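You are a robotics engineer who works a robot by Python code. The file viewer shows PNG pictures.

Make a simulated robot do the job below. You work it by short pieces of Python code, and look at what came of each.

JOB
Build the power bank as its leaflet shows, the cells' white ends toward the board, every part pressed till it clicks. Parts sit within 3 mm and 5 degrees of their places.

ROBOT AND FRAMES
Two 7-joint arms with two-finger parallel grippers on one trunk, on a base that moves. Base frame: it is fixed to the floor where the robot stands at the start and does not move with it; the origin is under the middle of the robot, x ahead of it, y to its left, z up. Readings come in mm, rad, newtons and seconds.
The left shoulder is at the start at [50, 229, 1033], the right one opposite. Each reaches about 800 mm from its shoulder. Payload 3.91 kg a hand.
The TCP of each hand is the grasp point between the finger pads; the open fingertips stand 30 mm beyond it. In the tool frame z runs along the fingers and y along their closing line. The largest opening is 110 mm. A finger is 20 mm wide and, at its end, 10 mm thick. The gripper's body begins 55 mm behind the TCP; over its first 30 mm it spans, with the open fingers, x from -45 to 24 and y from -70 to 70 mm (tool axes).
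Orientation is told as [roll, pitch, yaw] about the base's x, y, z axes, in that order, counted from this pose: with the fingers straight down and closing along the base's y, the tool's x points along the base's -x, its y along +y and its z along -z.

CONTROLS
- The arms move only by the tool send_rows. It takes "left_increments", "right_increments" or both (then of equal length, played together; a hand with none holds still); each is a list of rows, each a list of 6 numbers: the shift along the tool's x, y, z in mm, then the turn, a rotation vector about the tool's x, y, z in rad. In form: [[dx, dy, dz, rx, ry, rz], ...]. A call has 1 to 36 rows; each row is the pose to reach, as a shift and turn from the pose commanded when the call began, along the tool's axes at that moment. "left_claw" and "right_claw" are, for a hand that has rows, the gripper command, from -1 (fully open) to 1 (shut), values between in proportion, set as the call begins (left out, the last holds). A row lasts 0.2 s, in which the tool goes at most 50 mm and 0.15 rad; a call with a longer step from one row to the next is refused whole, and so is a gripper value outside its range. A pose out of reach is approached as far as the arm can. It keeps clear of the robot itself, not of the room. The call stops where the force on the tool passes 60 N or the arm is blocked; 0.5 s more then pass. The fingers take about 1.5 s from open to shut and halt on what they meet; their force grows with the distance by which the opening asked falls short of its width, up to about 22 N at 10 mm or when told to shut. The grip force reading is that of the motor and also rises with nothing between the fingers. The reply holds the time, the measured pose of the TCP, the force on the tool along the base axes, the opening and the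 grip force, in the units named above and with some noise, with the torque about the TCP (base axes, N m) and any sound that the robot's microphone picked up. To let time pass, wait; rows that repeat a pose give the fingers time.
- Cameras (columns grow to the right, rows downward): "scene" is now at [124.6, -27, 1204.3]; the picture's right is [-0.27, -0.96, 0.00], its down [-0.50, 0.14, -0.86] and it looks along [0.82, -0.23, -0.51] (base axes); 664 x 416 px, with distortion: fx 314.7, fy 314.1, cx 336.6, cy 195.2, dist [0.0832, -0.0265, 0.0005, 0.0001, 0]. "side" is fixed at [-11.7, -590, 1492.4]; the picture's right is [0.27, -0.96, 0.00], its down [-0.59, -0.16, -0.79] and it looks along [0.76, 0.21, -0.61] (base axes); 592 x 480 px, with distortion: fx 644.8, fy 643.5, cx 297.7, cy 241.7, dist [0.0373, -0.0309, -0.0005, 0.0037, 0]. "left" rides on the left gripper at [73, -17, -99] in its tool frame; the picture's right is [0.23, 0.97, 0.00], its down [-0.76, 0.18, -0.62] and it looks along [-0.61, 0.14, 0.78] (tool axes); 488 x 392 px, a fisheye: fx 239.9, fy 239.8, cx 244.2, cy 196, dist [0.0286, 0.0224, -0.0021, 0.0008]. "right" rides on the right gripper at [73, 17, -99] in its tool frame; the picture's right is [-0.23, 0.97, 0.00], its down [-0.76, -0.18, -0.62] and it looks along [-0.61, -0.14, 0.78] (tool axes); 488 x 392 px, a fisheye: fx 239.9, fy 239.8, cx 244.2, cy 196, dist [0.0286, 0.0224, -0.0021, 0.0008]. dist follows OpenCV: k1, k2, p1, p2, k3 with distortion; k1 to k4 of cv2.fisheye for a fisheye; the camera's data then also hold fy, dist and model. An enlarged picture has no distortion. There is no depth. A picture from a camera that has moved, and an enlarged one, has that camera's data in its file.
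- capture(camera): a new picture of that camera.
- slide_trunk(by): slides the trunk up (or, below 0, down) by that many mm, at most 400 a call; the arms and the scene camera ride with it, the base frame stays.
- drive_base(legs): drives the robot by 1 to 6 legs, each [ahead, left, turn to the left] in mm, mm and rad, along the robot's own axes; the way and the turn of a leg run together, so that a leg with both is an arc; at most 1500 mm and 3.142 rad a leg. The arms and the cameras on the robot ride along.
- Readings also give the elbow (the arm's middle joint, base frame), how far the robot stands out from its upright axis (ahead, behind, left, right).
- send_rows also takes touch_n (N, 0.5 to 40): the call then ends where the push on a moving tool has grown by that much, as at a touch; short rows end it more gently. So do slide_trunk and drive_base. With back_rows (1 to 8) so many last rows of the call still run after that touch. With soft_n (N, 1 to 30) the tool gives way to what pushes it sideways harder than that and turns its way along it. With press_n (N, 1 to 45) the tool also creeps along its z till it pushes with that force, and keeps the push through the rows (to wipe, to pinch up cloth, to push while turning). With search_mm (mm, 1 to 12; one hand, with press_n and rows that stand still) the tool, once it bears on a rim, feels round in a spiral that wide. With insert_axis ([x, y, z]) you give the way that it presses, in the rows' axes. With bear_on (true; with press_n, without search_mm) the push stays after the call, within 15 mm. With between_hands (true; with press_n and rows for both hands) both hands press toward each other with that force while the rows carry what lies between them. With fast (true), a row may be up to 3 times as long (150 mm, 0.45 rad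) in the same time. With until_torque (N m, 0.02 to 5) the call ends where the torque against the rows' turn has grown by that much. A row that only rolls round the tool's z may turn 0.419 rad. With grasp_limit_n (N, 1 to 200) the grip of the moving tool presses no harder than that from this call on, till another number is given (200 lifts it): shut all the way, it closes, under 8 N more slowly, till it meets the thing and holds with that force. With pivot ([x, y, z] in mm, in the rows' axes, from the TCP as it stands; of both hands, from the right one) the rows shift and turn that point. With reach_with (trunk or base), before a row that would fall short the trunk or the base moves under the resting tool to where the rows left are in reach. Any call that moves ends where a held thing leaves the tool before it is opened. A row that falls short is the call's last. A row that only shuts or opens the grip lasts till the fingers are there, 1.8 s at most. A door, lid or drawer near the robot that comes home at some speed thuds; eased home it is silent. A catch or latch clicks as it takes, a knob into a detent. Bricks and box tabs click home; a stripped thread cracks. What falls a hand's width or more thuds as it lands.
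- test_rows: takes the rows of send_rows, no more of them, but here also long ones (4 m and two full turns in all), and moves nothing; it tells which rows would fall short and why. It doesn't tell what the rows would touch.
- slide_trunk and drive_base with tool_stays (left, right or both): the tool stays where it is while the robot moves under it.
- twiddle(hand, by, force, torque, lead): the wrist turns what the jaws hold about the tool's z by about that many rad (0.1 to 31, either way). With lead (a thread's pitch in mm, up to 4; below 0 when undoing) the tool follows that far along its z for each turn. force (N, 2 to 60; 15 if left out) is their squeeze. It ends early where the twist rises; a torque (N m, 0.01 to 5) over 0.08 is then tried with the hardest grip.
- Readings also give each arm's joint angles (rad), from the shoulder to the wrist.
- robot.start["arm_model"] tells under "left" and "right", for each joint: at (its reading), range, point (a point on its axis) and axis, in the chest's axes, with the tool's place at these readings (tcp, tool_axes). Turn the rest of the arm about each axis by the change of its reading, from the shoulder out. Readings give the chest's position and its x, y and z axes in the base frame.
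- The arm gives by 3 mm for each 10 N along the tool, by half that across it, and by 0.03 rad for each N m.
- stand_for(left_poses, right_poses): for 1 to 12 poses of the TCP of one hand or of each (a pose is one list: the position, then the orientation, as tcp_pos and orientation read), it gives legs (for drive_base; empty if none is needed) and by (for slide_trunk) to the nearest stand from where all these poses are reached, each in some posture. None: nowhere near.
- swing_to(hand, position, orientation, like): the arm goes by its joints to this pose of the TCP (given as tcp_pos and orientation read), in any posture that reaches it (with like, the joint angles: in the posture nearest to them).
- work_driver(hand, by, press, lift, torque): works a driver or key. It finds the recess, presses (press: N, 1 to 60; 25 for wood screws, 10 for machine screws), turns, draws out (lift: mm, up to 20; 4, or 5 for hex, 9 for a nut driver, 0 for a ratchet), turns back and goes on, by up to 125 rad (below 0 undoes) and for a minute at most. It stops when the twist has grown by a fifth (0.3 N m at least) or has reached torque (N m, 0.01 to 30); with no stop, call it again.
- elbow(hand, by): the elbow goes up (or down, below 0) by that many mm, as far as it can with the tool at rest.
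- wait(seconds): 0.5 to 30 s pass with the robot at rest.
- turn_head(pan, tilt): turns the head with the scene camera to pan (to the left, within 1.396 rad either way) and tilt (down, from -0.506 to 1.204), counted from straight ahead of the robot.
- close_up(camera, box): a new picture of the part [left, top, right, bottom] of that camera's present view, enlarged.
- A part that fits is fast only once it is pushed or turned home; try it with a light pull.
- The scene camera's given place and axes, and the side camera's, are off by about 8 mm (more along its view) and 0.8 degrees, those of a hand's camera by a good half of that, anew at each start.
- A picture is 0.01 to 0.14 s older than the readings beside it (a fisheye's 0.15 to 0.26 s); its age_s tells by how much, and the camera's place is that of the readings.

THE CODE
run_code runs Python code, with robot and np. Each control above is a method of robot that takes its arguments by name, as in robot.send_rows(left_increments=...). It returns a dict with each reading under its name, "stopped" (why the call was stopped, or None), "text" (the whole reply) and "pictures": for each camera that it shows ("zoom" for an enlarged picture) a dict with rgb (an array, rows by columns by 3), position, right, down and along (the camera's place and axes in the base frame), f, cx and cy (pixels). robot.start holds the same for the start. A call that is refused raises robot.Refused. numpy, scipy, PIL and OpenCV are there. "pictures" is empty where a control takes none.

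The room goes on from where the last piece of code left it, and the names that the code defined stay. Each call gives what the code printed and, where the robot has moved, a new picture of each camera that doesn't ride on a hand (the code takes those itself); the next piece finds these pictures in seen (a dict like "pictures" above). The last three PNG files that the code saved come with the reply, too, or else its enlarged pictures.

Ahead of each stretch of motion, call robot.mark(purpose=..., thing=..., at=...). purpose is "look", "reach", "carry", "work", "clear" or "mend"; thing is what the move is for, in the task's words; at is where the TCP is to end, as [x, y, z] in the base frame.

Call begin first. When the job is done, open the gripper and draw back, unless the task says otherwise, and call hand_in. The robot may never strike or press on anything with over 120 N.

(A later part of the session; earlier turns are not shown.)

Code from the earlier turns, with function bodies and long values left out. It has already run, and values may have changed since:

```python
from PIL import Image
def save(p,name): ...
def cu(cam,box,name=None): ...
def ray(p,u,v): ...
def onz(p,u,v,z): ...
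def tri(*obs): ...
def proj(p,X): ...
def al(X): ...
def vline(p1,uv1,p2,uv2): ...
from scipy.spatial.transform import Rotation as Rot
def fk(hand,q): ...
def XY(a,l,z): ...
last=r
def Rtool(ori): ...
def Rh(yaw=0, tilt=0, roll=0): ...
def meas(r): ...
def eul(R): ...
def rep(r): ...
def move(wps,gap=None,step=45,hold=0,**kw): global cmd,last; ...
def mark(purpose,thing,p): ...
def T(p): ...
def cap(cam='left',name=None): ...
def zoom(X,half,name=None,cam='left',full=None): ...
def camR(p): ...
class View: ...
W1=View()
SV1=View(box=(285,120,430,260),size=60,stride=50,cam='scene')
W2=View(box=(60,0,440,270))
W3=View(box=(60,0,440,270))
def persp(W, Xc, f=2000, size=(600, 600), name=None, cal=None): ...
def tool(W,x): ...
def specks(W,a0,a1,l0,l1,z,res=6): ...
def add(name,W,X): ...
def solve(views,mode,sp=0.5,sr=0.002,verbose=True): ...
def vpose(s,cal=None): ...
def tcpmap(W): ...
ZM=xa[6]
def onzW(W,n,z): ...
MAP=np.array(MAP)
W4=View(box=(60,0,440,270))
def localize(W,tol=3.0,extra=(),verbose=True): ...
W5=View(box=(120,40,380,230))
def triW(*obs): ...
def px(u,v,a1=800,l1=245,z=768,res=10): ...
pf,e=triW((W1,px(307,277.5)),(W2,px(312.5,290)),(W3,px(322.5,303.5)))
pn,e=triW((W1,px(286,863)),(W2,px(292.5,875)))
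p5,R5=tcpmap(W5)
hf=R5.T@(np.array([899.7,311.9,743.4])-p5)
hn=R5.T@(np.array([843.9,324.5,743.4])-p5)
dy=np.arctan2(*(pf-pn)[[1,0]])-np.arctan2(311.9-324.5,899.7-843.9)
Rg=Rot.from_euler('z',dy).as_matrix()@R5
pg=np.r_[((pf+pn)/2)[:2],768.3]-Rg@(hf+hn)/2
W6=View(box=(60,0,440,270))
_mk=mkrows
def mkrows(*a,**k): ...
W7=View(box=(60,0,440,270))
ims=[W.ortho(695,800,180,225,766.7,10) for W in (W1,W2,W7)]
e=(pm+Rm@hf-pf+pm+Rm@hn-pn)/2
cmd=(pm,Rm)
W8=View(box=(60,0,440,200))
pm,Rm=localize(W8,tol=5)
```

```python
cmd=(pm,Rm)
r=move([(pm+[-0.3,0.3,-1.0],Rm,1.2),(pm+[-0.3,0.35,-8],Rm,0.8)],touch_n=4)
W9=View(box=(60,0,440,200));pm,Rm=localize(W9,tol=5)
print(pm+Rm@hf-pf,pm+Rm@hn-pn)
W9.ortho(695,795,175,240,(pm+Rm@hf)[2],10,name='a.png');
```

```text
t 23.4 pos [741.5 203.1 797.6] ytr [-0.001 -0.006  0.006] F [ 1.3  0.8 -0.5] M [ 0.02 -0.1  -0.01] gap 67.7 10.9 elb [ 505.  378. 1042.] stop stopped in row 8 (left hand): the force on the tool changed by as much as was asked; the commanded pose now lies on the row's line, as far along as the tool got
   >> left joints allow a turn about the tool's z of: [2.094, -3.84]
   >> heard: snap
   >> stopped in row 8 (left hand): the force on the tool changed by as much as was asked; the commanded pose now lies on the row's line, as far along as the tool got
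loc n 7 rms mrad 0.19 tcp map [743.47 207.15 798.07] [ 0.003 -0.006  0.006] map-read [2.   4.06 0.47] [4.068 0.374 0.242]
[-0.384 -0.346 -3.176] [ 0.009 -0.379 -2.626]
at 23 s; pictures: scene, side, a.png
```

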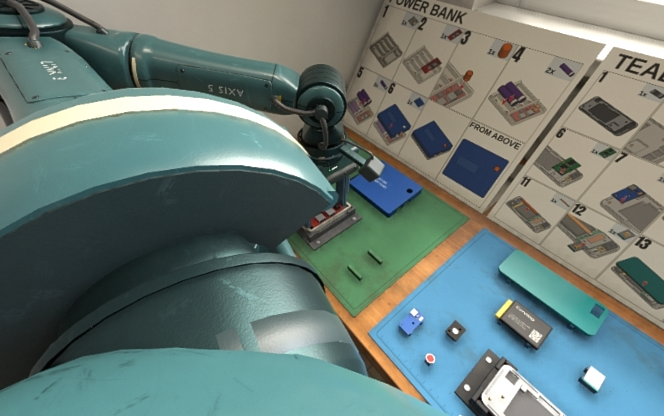

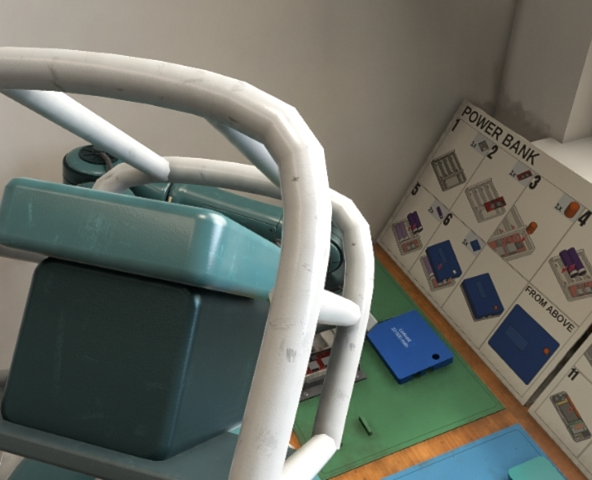

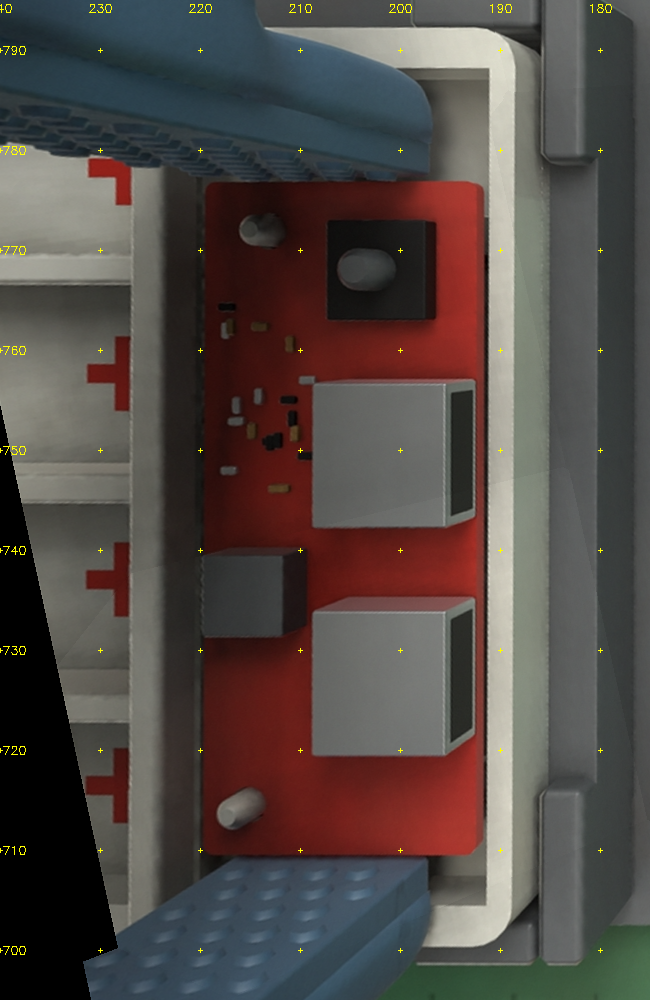

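```python
cmd=(pm,Rm)
mark('work','board',pm+[0,0,0.7])
r=move([(pm+[0,0,0.7],Rm)],hold=2)
W10=View(box=(60,0,440,200));pm,Rm=localize(W10,tol=5)
Image.fromarray(np.hstack([W.ortho(695,795,175,240,768.3,10) for W in (W9,W10)])).save('a.png')
# switch stem top from earlier views (board on the mat)
st,e=triW((W1,[910-127.5/10,338-327.5/10,743.4]),(W3,[910-149.5/10,338-345.5/10,743.4]),(W4,[925-241.5/8,360-445.5/8,743.4]));print(st,e)
us,e=triW((W1,[910-448/10,338-226/10,743.4]),(W3,[910-475/10,338-243/10,743.4]),(W4,[925-503/8,360-362.5/8,743.4]));print(us,e)
Image.fromarray(np.hstack([W3.ortho(890,990,380,480,ZM,7),SV1.ortho(890,990,380,480,ZM,7)])).save('b.png')
```

```text
t 24.1 pos [741.5 202.8 798. ] ytr [-0.001 -0.006  0.005] F [ 2.1  0.6 -2.1] M [ 0.02 -0.08  0.01] gap 67.7 10.5 elb [ 505.  378. 1042.] stop None
   >> left_mean force: [2.28, -0.74, -1.73]
   >> right_mean force: [0.55, 0.18, 0.02]
   >> left joints allow a turn about the tool's z of: [2.094, -3.84]
loc n 8 rms mrad 0.22 tcp map [743.35 206.84 798.67] [ 0.004 -0.006  0.004] map-read [1.85 4.04 0.67] [ 4.791  0.367 -0.959]
[894.131 300.843 749.653] [0.01, 0.11, 0.11]
[862.93  310.697 749.675] [0.01, 0.03, 0.03]
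at 24 s; pictures: scene, side, a.png, b.png
```

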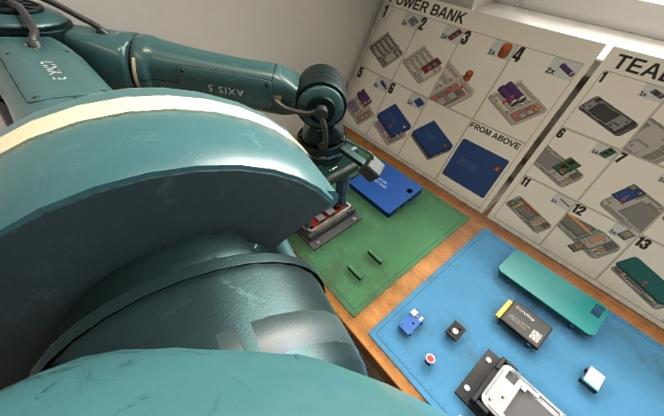

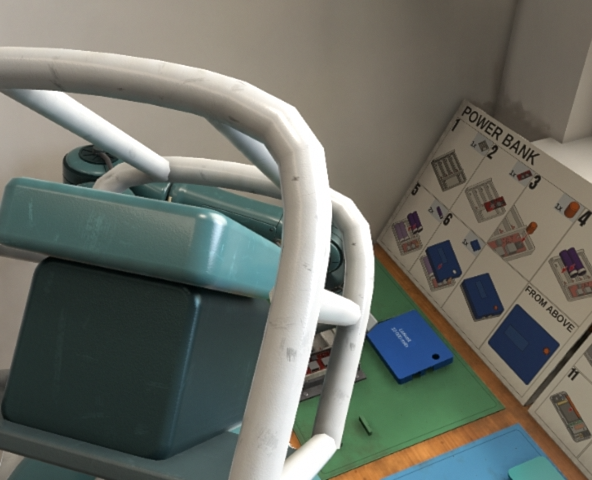

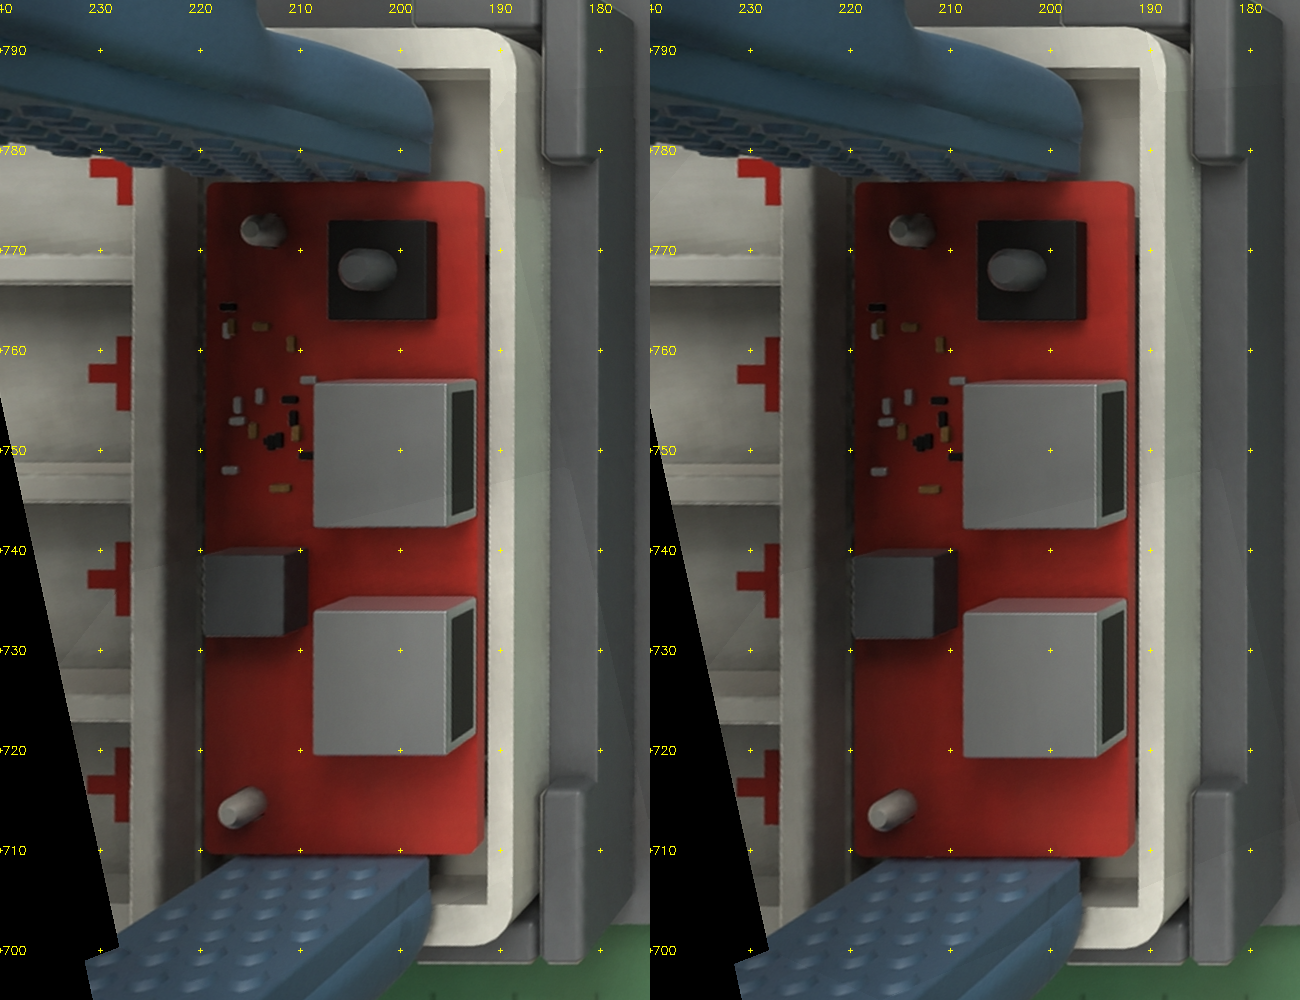

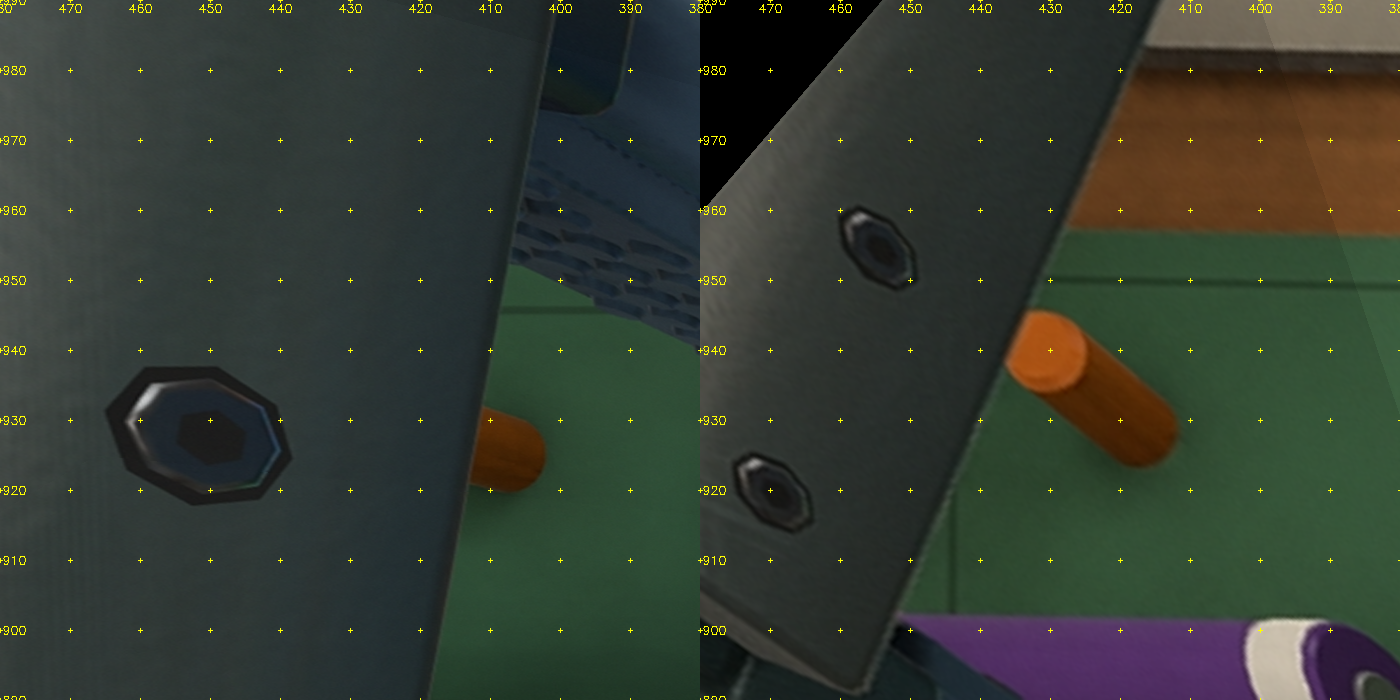

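```python
ims=[W.ortho(0,500,420,520,0,2) for W in (W1,W2,W3,W6,W7)]
Image.fromarray(np.hstack(ims)).save('a.png')
for W in (W1,W2,W3,W6,W7): print(W.pose()[0])
Image.fromarray(np.hstack([W.ortho(670,900,345,465,757,4.5) for W in (W2,W3)])).save('b.png')
```

```text
[779.729 138.582 979.085]
[833.652 184.585 938.373]
[874.345 236.935 903.379]
[765.195 134.3   910.404]
[767.914 132.903 905.229]
at 24 s; pictures: a.png, b.png
```

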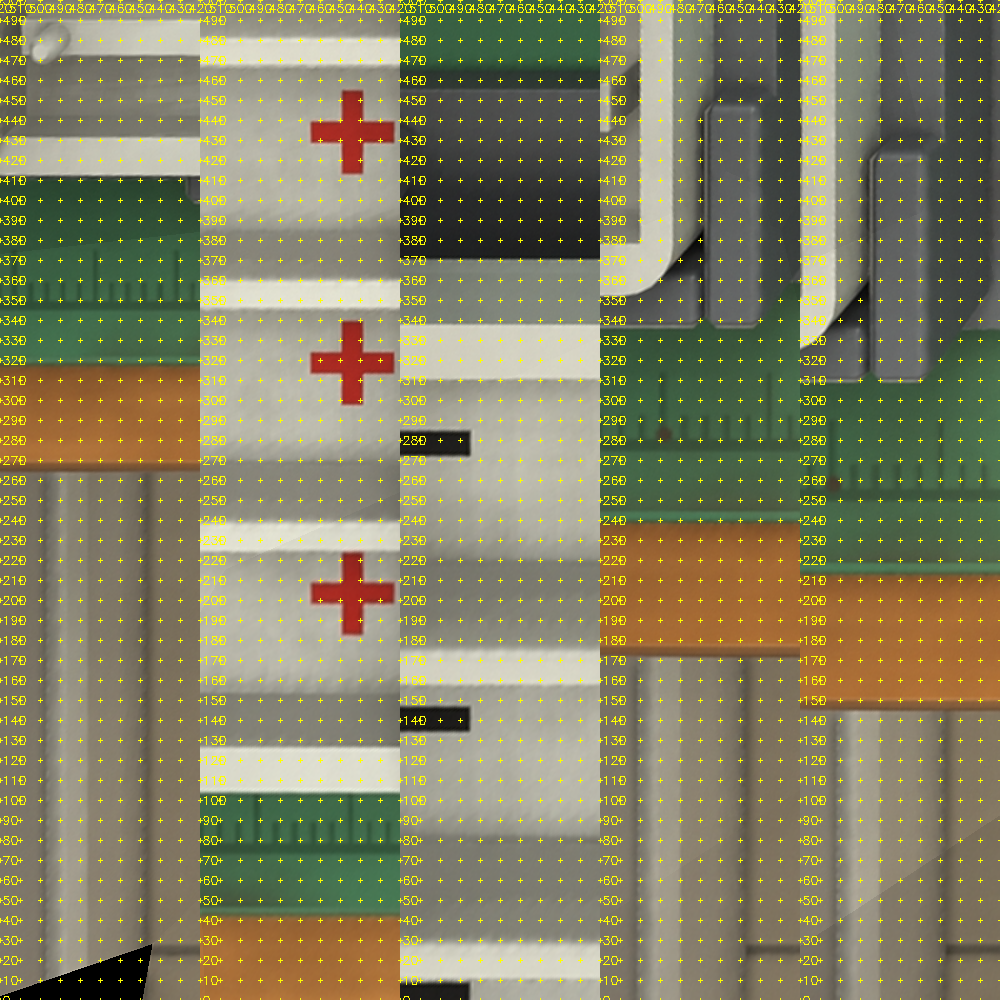

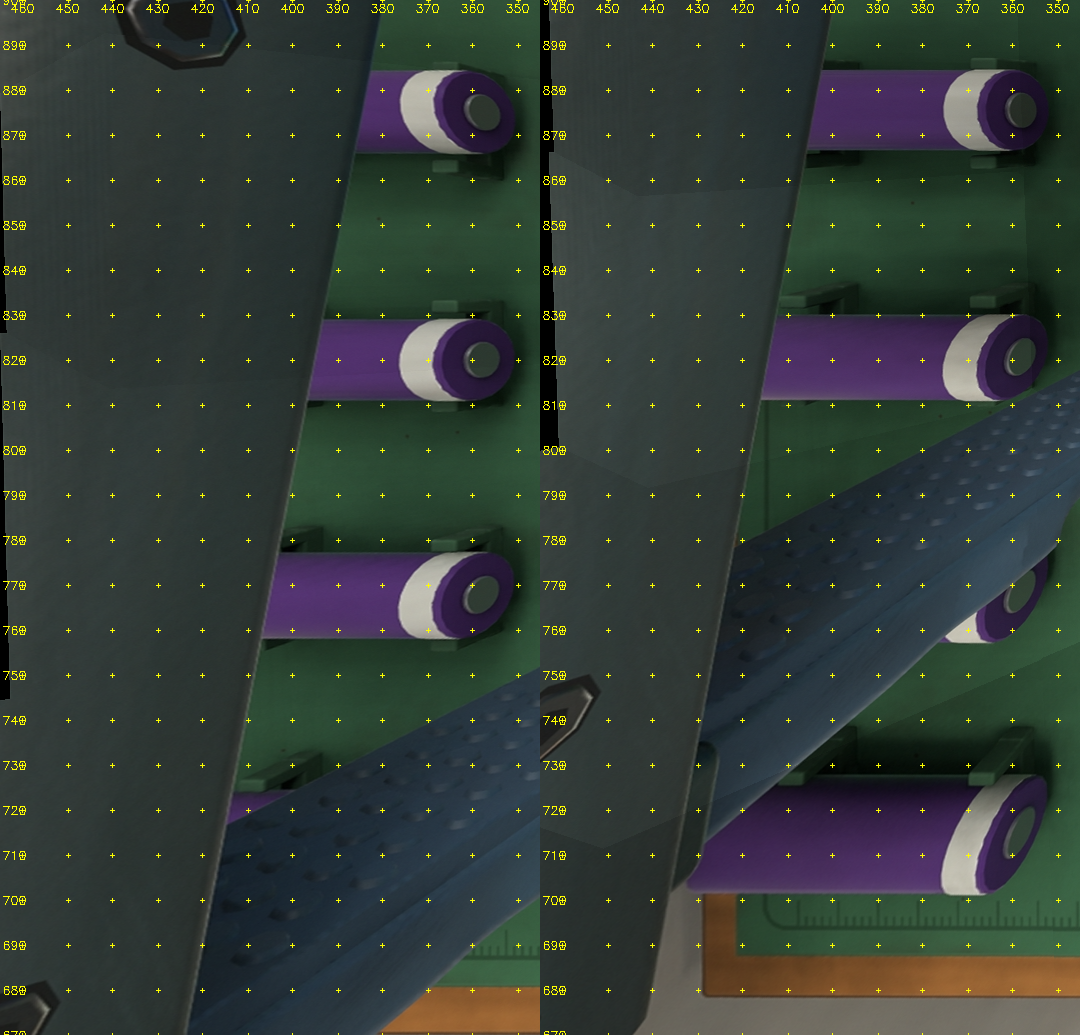

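```python
cmd=(pm,Rm)
mark('clear','board',pm+[8,8,25])
r=move([(pm+[0,0,0.2],Rm),(pm+[0,0,0.4],Rm)],gap=76)
r=move([(pm+[0,0,10],Rm,10),(pm+[8,8,25],Rm,25)])
W11=View(box=(60,0,440,200));pm,Rm=localize(W11,tol=6)
cmd=(pm,Rm)
Rbt=Rh(0,0.12)
BT=np.array([925.3,407.8,ZM])
pgb=BT+[0,0,7]-Rbt@[0,0,31.2]
mark('reach','button',pgb)
r=move([([800,270,835],Rh(0,0.04),35),(pgb+[-18,-22,42],Rbt,40),(pgb+[0,-3,25],Rbt,20)],gap=30,hold=1)
W12=View(box=(60,0,440,270));pm,Rm=localize(W12,tol=6);print('err',pm-cmd[0])
Image.fromarray(W12.full['rgb']).resize((976,784),Image.LANCZOS).save('a.png')
W12.ortho(870,980,360,470,ZM,8,name='b.png');
Image.fromarray(np.hstack([W11.ortho(695,795,175,240,z,10) for z in (768.3,774.6)])).save('c.png')
```

```text
t 24.9 pos [739.8 204.3 800.6] ytr [-0.001 -0.006  0.005] F [-0.1  0.1  0.4] M [ 0.   -0.01 -0.02] gap 75.9 0.1 elb [ 496.  374. 1045.] stop None
   >> left joints allow a turn about the tool's z of: [2.094, -3.84]
t 25.8 pos [748.4 213.4 821.7] ytr [-0.001 -0.006  0.005] F [ 1.1 -0.6  0.3] M [ 0.02 -0.01  0.02] gap 75.9 0.0 elb [ 498.  372. 1042.] stop None
   >> left joints allow a turn about the tool's z of: [1.92, -3.84]
loc n 15 rms mrad 0.2 tcp map [748.81 214.65 821.49] [ 0.005 -0.004  0.003] map-read [ 0.37  1.25 -0.21] [ 6.041  2.089 -2.194]
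t 28.0 pos [928.4 398.3 804.4] ytr [-0.008  0.119  0.006] F [-0.6  0.6  0. ] M [0.02 0.01 0.  ] gap 29.5 0.1 elb [ 631.  358. 1023.] stop None
   >> left joints allow a turn about the tool's z of: [1.396, -4.538]
loc n 9 rms mrad 0.52 tcp map [926.41 398.13 804.3 ] [-0.004  0.122  0.006] map-read [-1.96 -0.21 -0.1 ] [ 3.332  2.568 -0.237]
err [ 1.11  -2.934 -0.509]
at 28 s; pictures: scene, side, a.png, b.png, c.png
```

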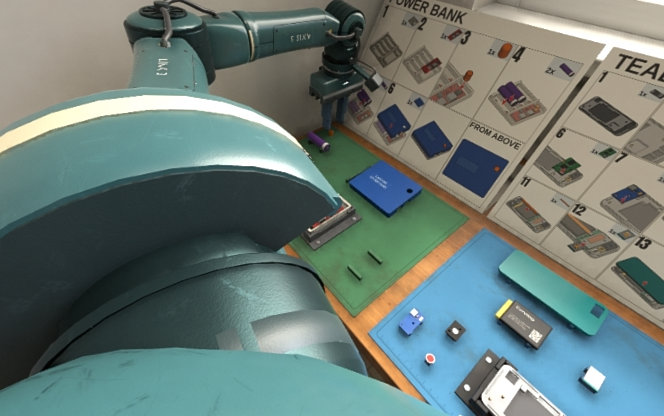

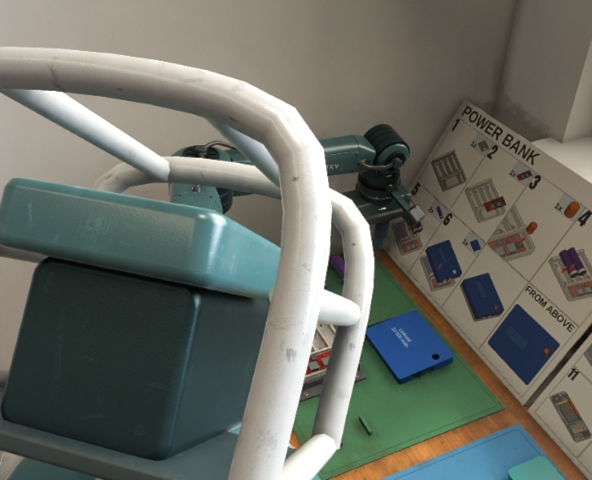

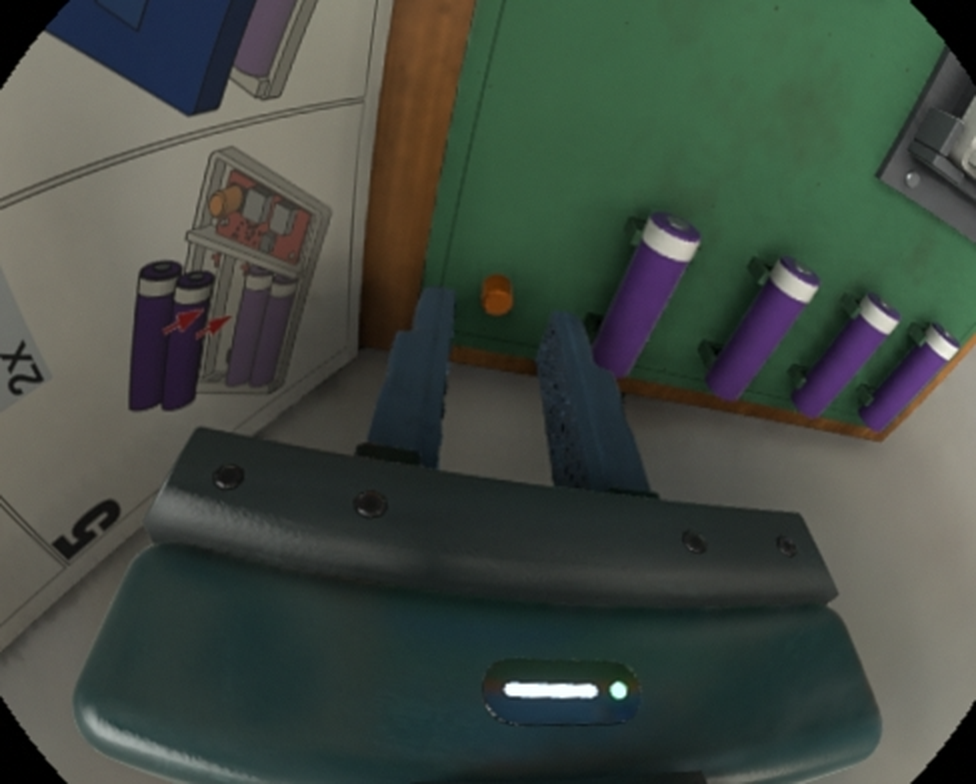

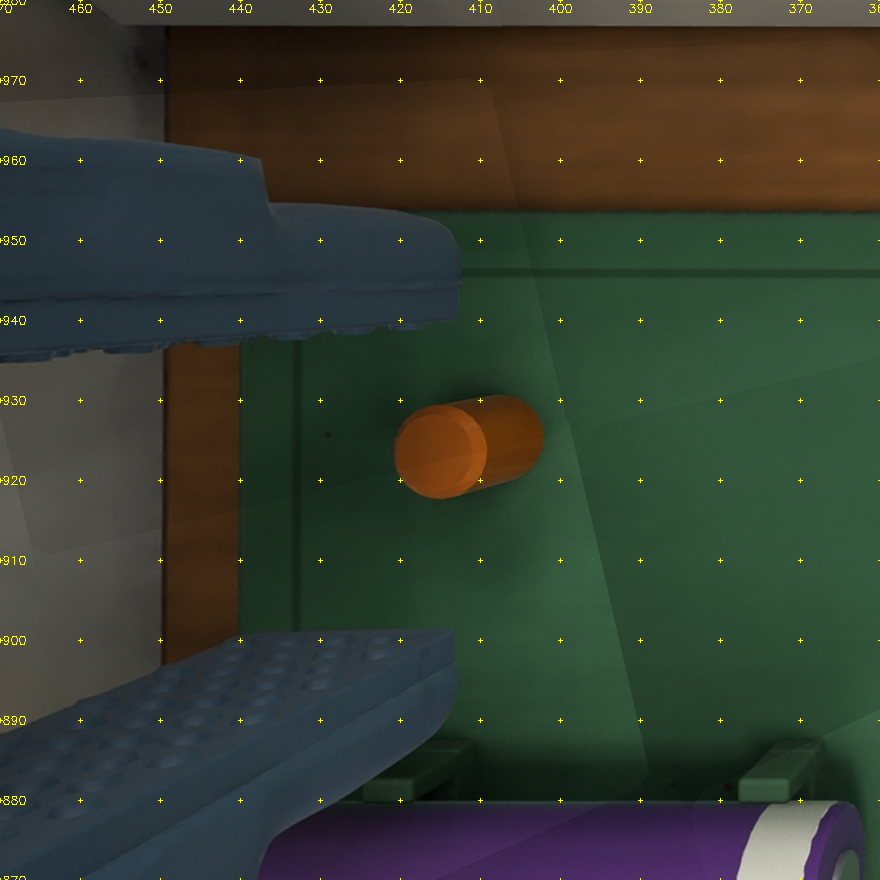

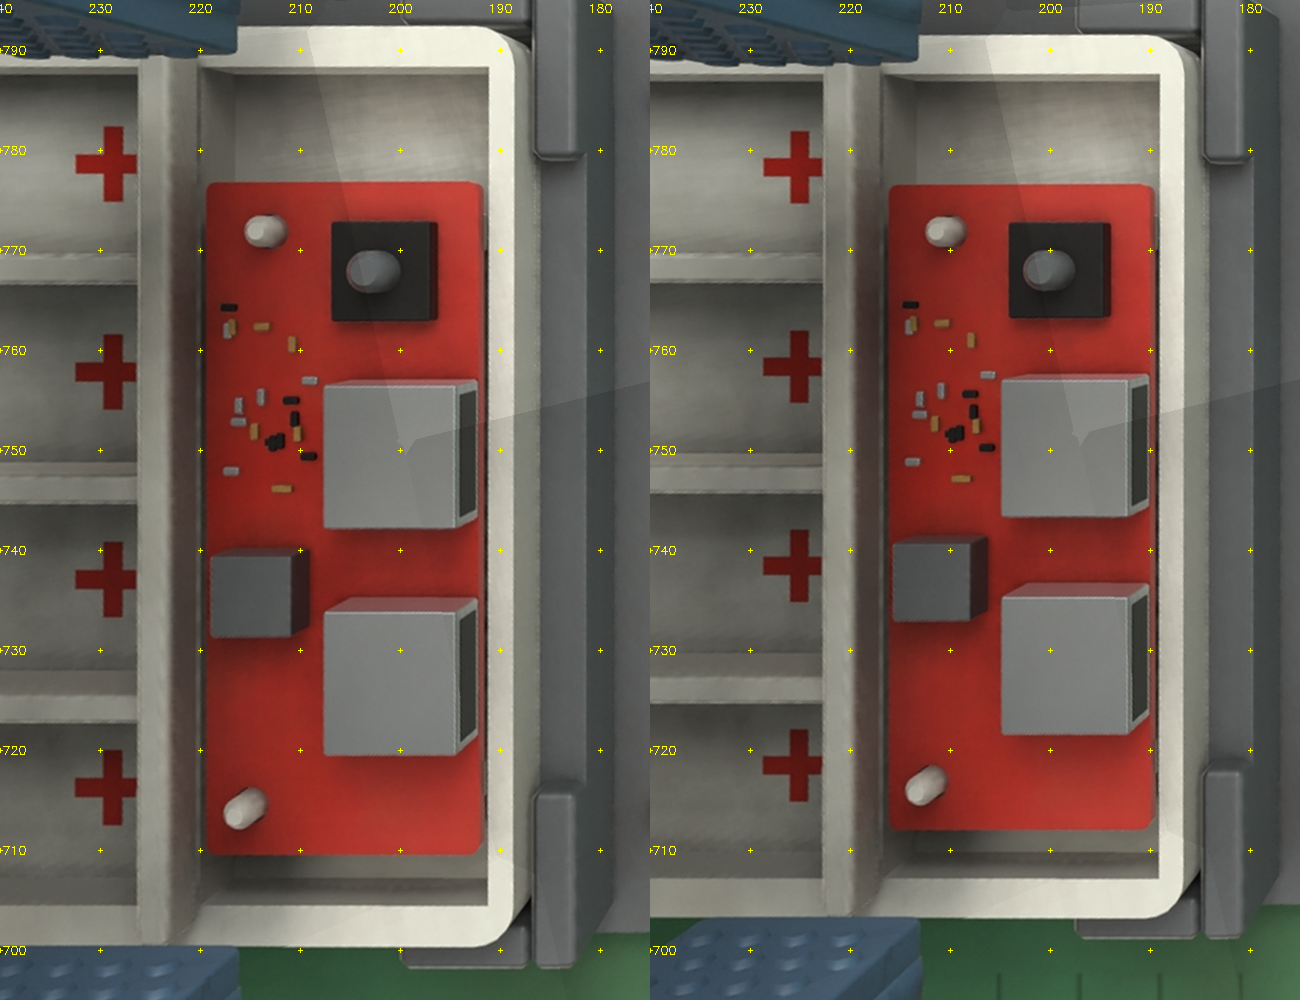

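```python
def addmap(W):
    global MAP
    for x in specks(W,660,950,60,440,ZM):
        if np.min(np.linalg.norm(MAP-x,axis=1))>1.5: MAP=np.vstack([MAP,x])
for W in (W6,W7,W11,W12,W4): addmap(W)
print(len(MAP))
BT=np.array([925.3,407.5,ZM]);pgb=BT+[0,0,6.3]-Rm@[0,0,31.2]
cmd=(pm,Rm);mark('reach','button',pgb)
r=move([(pgb+[0,0,8],Rm,18),(pgb,Rm,5)],gap=22,hold=1)
W13=View(box=(124,0,440,230));pm,Rm=localize(W13,tol=6);print('err',pm-cmd[0],pm+Rm@[0,0,31.2]-BT)
W13.ortho(890,960,370,450,ZM,10,name='b.png');
```

```text
49
t 29.1 pos [927.3 404.1 779.7] ytr [-0.007  0.12   0.003] F [ 0.4 -0.2 -0.9] M [-0.02  0.   -0.04] gap 21.6 0.1 elb [ 632.  356. 1016.] stop None
   >> left joints allow a turn about the tool's z of: [1.396, -4.538]
loc n 9 rms mrad 0.64 tcp map [926.59 404.18 780.31] [-0.004  0.121  0.001] map-read [-0.76  0.11  0.61] [ 2.954  1.282 -1.938]
err [1.131 0.46  1.204] [1.275 0.451 7.502]
at 29 s; pictures: scene, side, b.png
```

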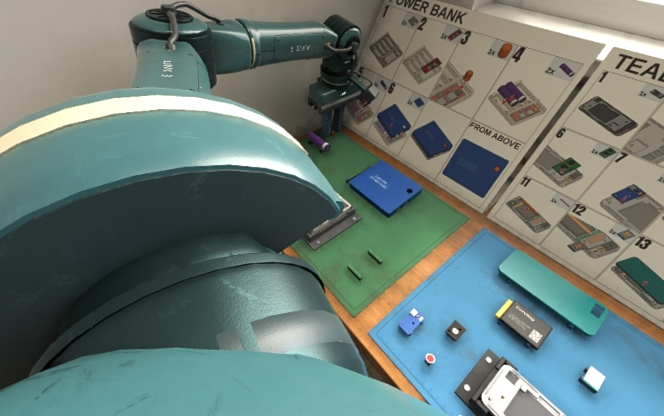

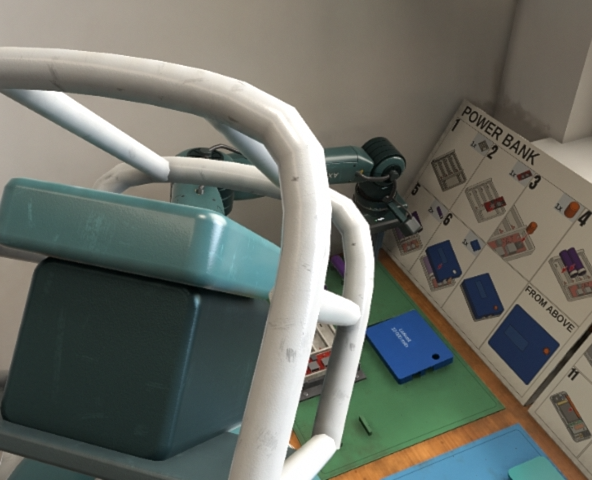

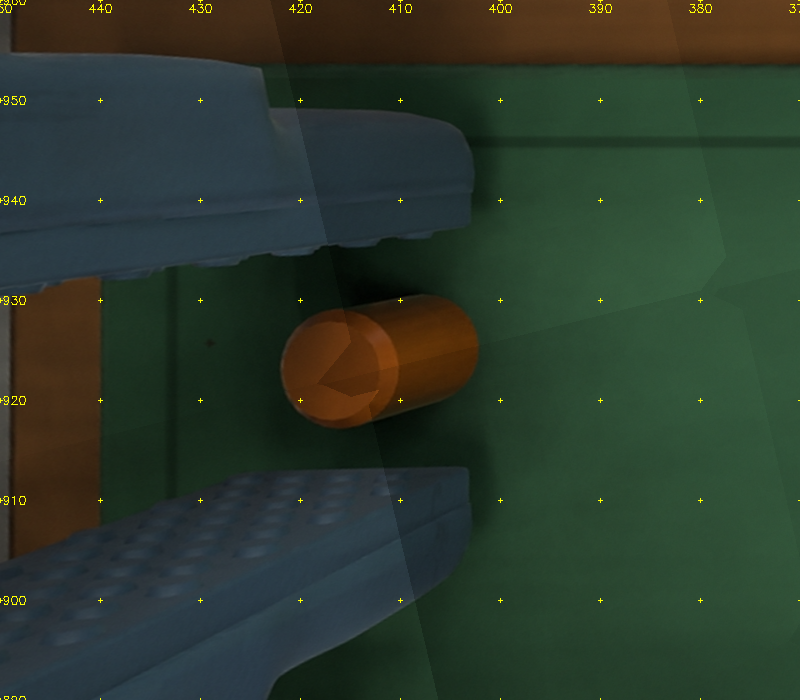

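```python
cmd=(pm,Rm)
r=move([(pm+[-1.1,0,-1.3],Rm)])
r=move([cmd],gap=0,grasp_limit_n=14)
W14=View(box=(124,0,440,230));pm,Rm=localize(W14,tol=6);print('err',pm-cmd[0],pm+Rm@[0,0,31.2]-BT)
Image.fromarray(np.clip(np.hstack([W14.ortho(905,945,390,430,z,16) for z in (ZM,ZM+11.8)])*1.7,0,255).astype(np.uint8)).save('a.png')
```

```text
t 29.6 pos [927.4 404.6 778.9] ytr [-0.007  0.12   0.003] F [-1.   1.1 -0.2] M [ 0.    0.02 -0.02] gap 21.6 0.1 elb [ 632.  356. 1016.] stop None
   >> left joints allow a turn about the tool's z of: [1.396, -4.538]
t 30.7 pos [927.3 404.6 778.8] ytr [-0.007  0.12   0.005] F [-0.4  0.5  0.5] M [0.03 0.   0.02] gap 9.5 13.4 elb [ 632.  356. 1016.] stop None
   >> left_mean force: [-0.09, -0.12, -0.2]
   >> right_mean force: [-0.14, 0.08, 0.29]
   >> left joints allow a turn about the tool's z of: [1.396, -4.538]
loc n 7 rms mrad 0.8 tcp map [925.06 405.25 778.38] [-0.004  0.122  0.003] map-read [-2.23  0.63 -0.42] [ 2.974  1.559 -2.401]
err [-0.435  1.078 -0.631] [-0.307  1.538  5.573]
at 31 s; pictures: scene, side, a.png
```

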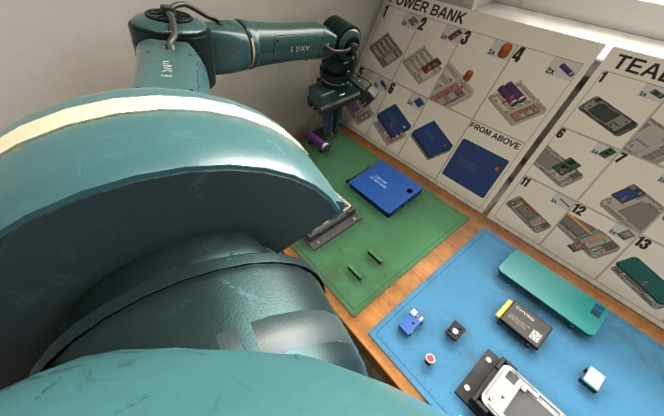

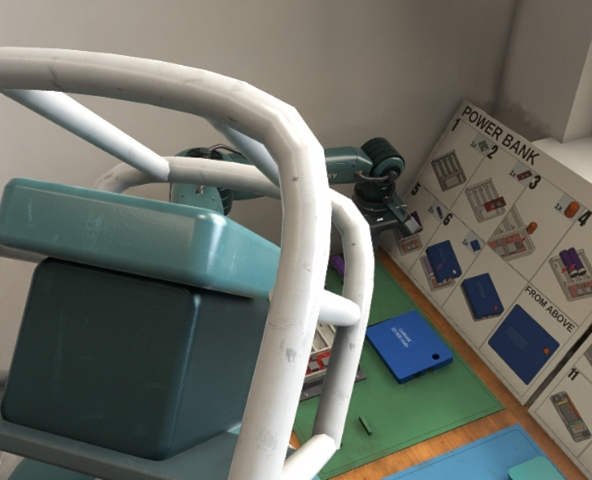

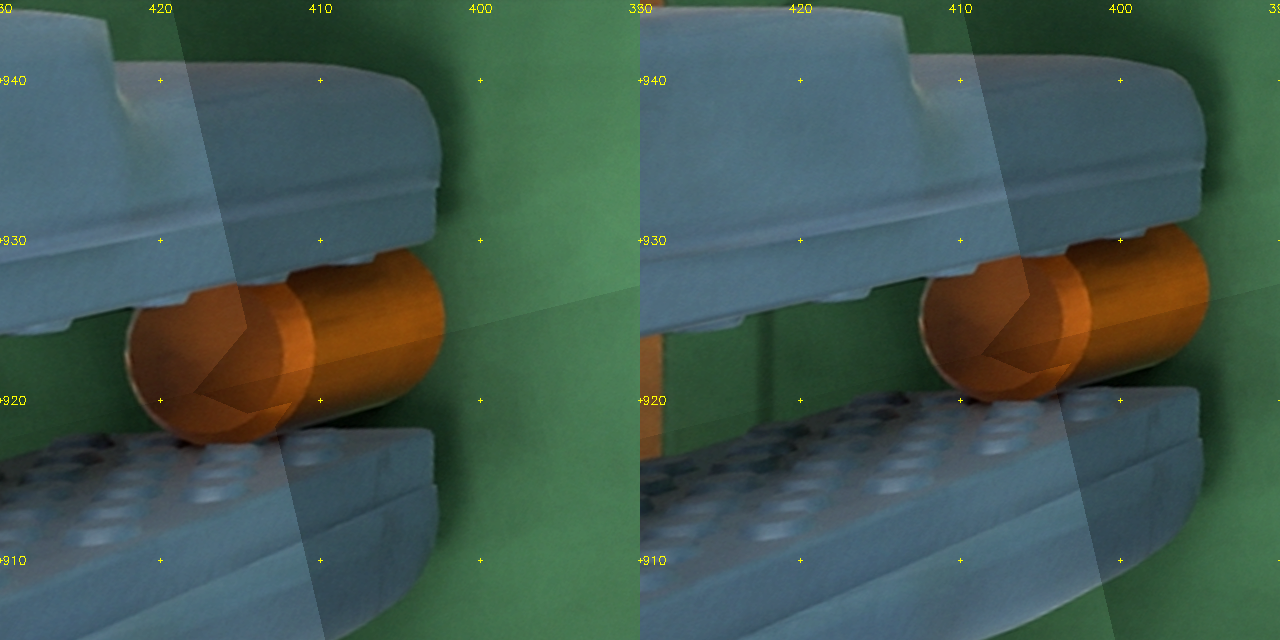

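```python
hb=Rm.T@(np.array([925.1,407.6,ZM])-pm);Rg=Rm.copy();STEM=np.array([768.0,201.2,774.6])
pg=STEM-Rg@hb
cmd=(pm,Rm);mark('carry','button',pg-[0,0,4.3])
r=move([(pm+[0,-1,12],Rm,12),(pm+[-10,-14,38],Rm,28),(pm+[-45,-60,55],Rm,32),(pg+[20,26,24],Rm,40),(pg+[0,0,12],Rm,18),(pg+[0,0,6],Rm,6)],hold=1)
W15=View(box=(60,0,440,200));pm,Rm=localize(W15,tol=6);print('err',pm+Rm@hb-STEM)
b=pm+Rm@hb
Image.fromarray(np.hstack([W15.ortho(b[0]-20,b[0]+20,b[1]-20,b[1]+20,z,16) for z in (b[2],b[2]+11.8)])).save('a.png')
```

```text
t 33.8 pos [768.5 195.8 819.1] ytr [-0.008  0.12   0.005] F [ 0.1  0.3 -0.7] M [0.01 0.04 0.01] gap 9.5 13.2 elb [ 548.  374. 1042.] stop None
   >> left joints allow a turn about the tool's z of: [2.094, -3.665]
loc n 20 rms mrad 0.16 tcp map [769.49 198.93 819.28] [-0.003  0.123  0.003] map-read [0.97 3.15 0.18] [ 5.161  2.882 -2.364]
err [1.526 0.128 8.143]
at 34 s; pictures: scene, side, a.png
```

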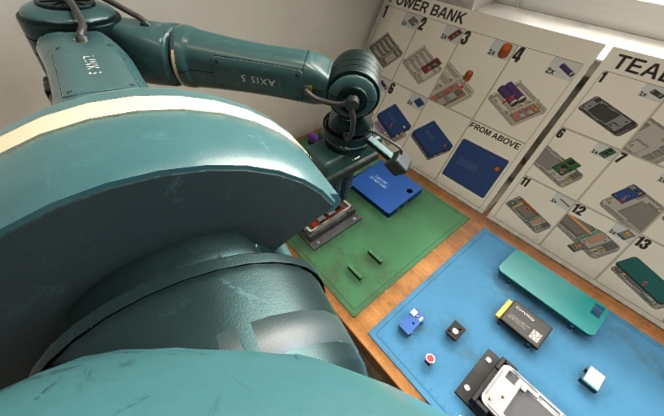

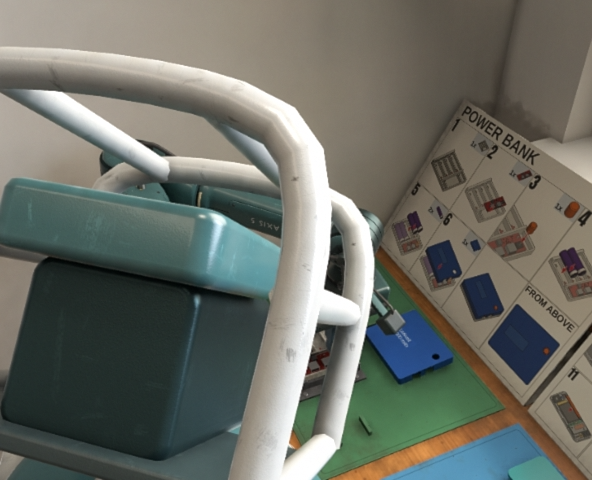

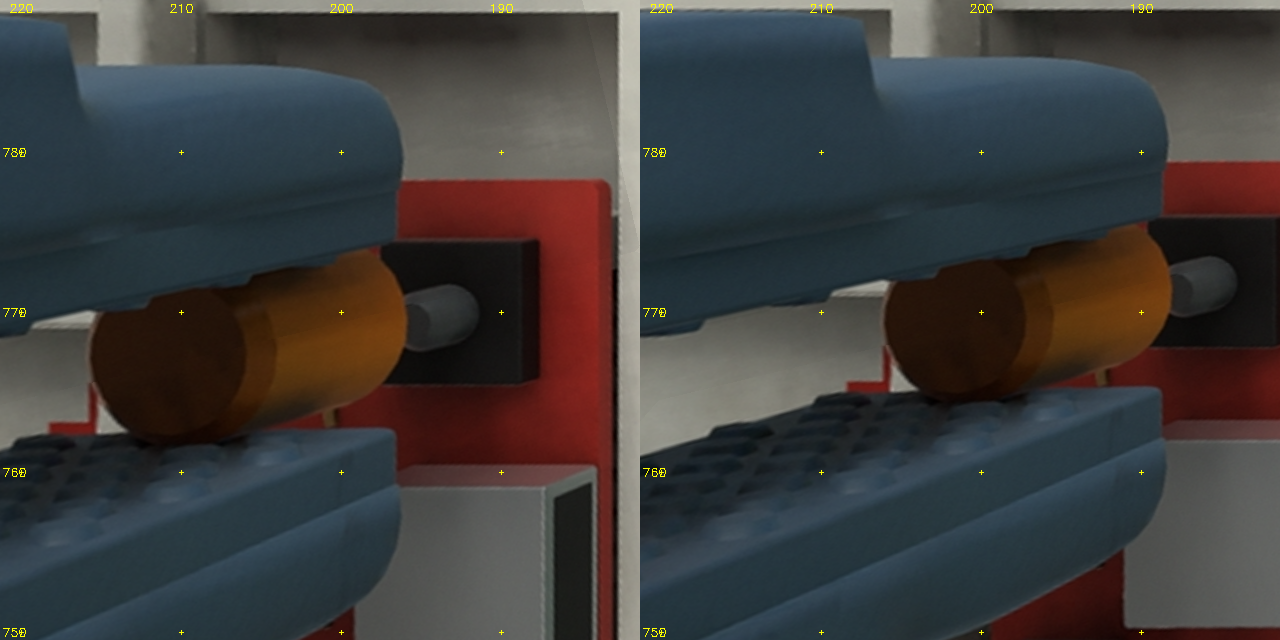

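```python
cmd=(pm,Rm);e=pm+Rm@hb-STEM
r=move([(pm-e+[0,0,1.8],Rm,3.5)],hold=1)
W16=View(box=(60,0,440,200));pm,Rm=localize(W16,tol=6);print('err',pm+Rm@hb-STEM)
b=pm+Rm@hb
Image.fromarray(np.hstack([W16.ortho(750,790,180,220,z,16) for z in (b[2],774.6)])).save('a.png')
```

```text
t 34.5 pos [766.7 195.8 811.4] ytr [-0.008  0.12   0.003] F [-0.3 -1.   0.1] M [-0.04  0.02 -0.03] gap 9.5 13.1 elb [ 547.  373. 1040.] stop None
   >> left joints allow a turn about the tool's z of: [2.094, -3.665]
loc n 11 rms mrad 0.16 tcp map [768.51 199.25 814.75] [-0.002  0.121  0.003] map-read [1.76 3.44 3.35] [5.731 1.006 0.298]
err [0.518 0.376 3.61 ]
at 35 s; pictures: scene, side, a.png
```

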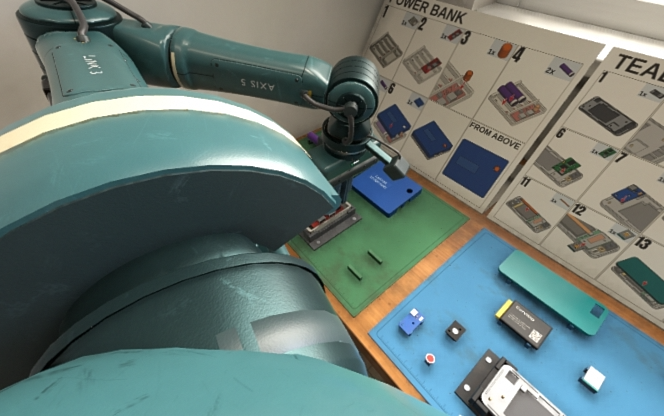

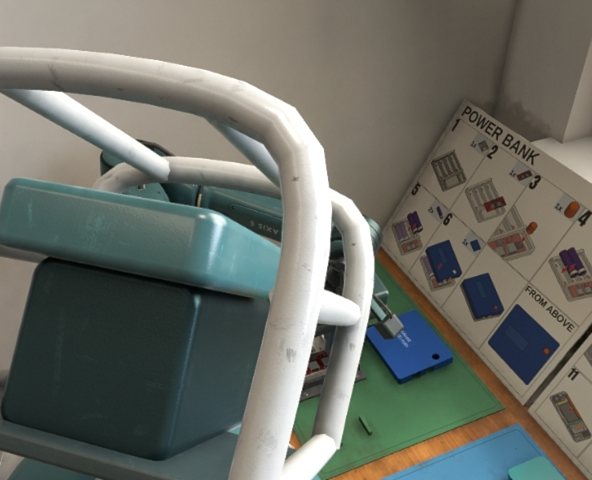

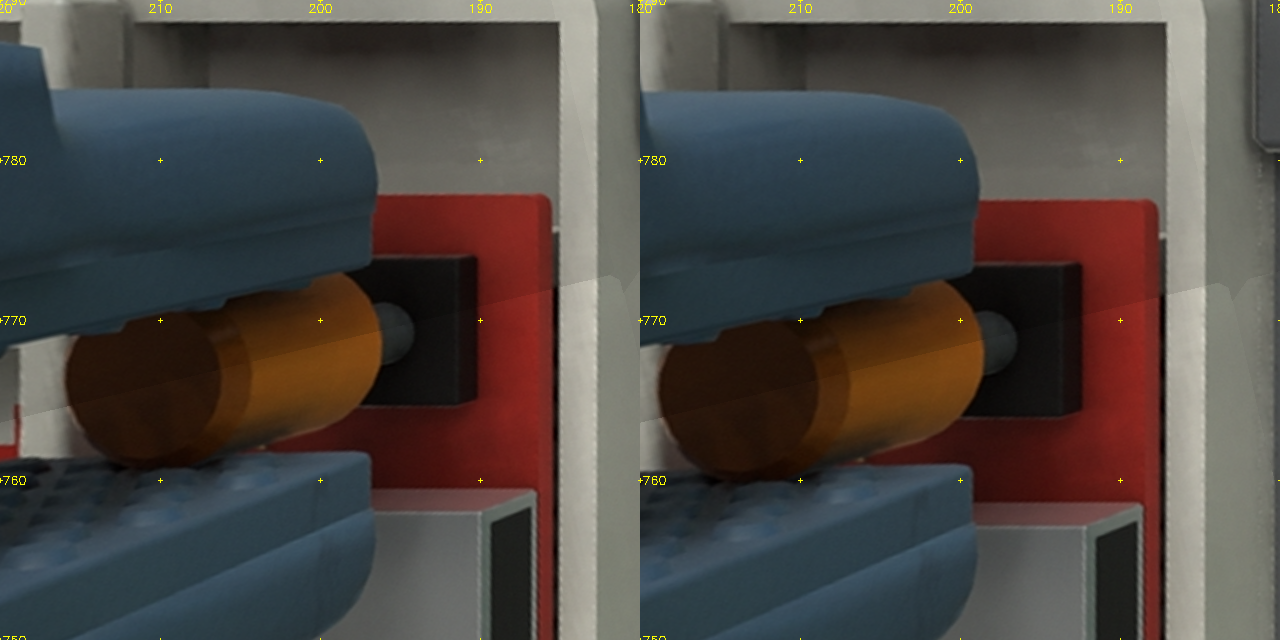

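```python
last=robot.wait(seconds=0.5);rep(last)
W17=View(box=(60,0,440,200));pm,Rm=localize(W17,tol=6);print('err',pm+Rm@hb-STEM)
b=pm+Rm@hb
Image.fromarray(np.hstack([W17.ortho(750,790,180,220,z,16) for z in (b[2],774.6)])).save('a.png')
```

```text
t 35.0 pos [766.5 195.9 811.5] ytr [-0.008  0.12   0.003] F [ 0.3  0.4 -0.6] M [0. 0. 0.] gap 9.5 13.1 elb [ 546.  374. 1039.] stop None
   >> left_mean force: [-0.23, -0.12, -0.38]
   >> right_mean force: [0.09, 0.14, -0.1]
loc n 20 rms mrad 0.18 tcp map [767.87 198.81 812.46] [-0.003  0.122  0.002] map-read [1.34 2.96 0.96] [ 5.027  1.771 -1.063]
err [-0.067 -0.033  1.313]
at 35 s; pictures: scene, side, a.png
```

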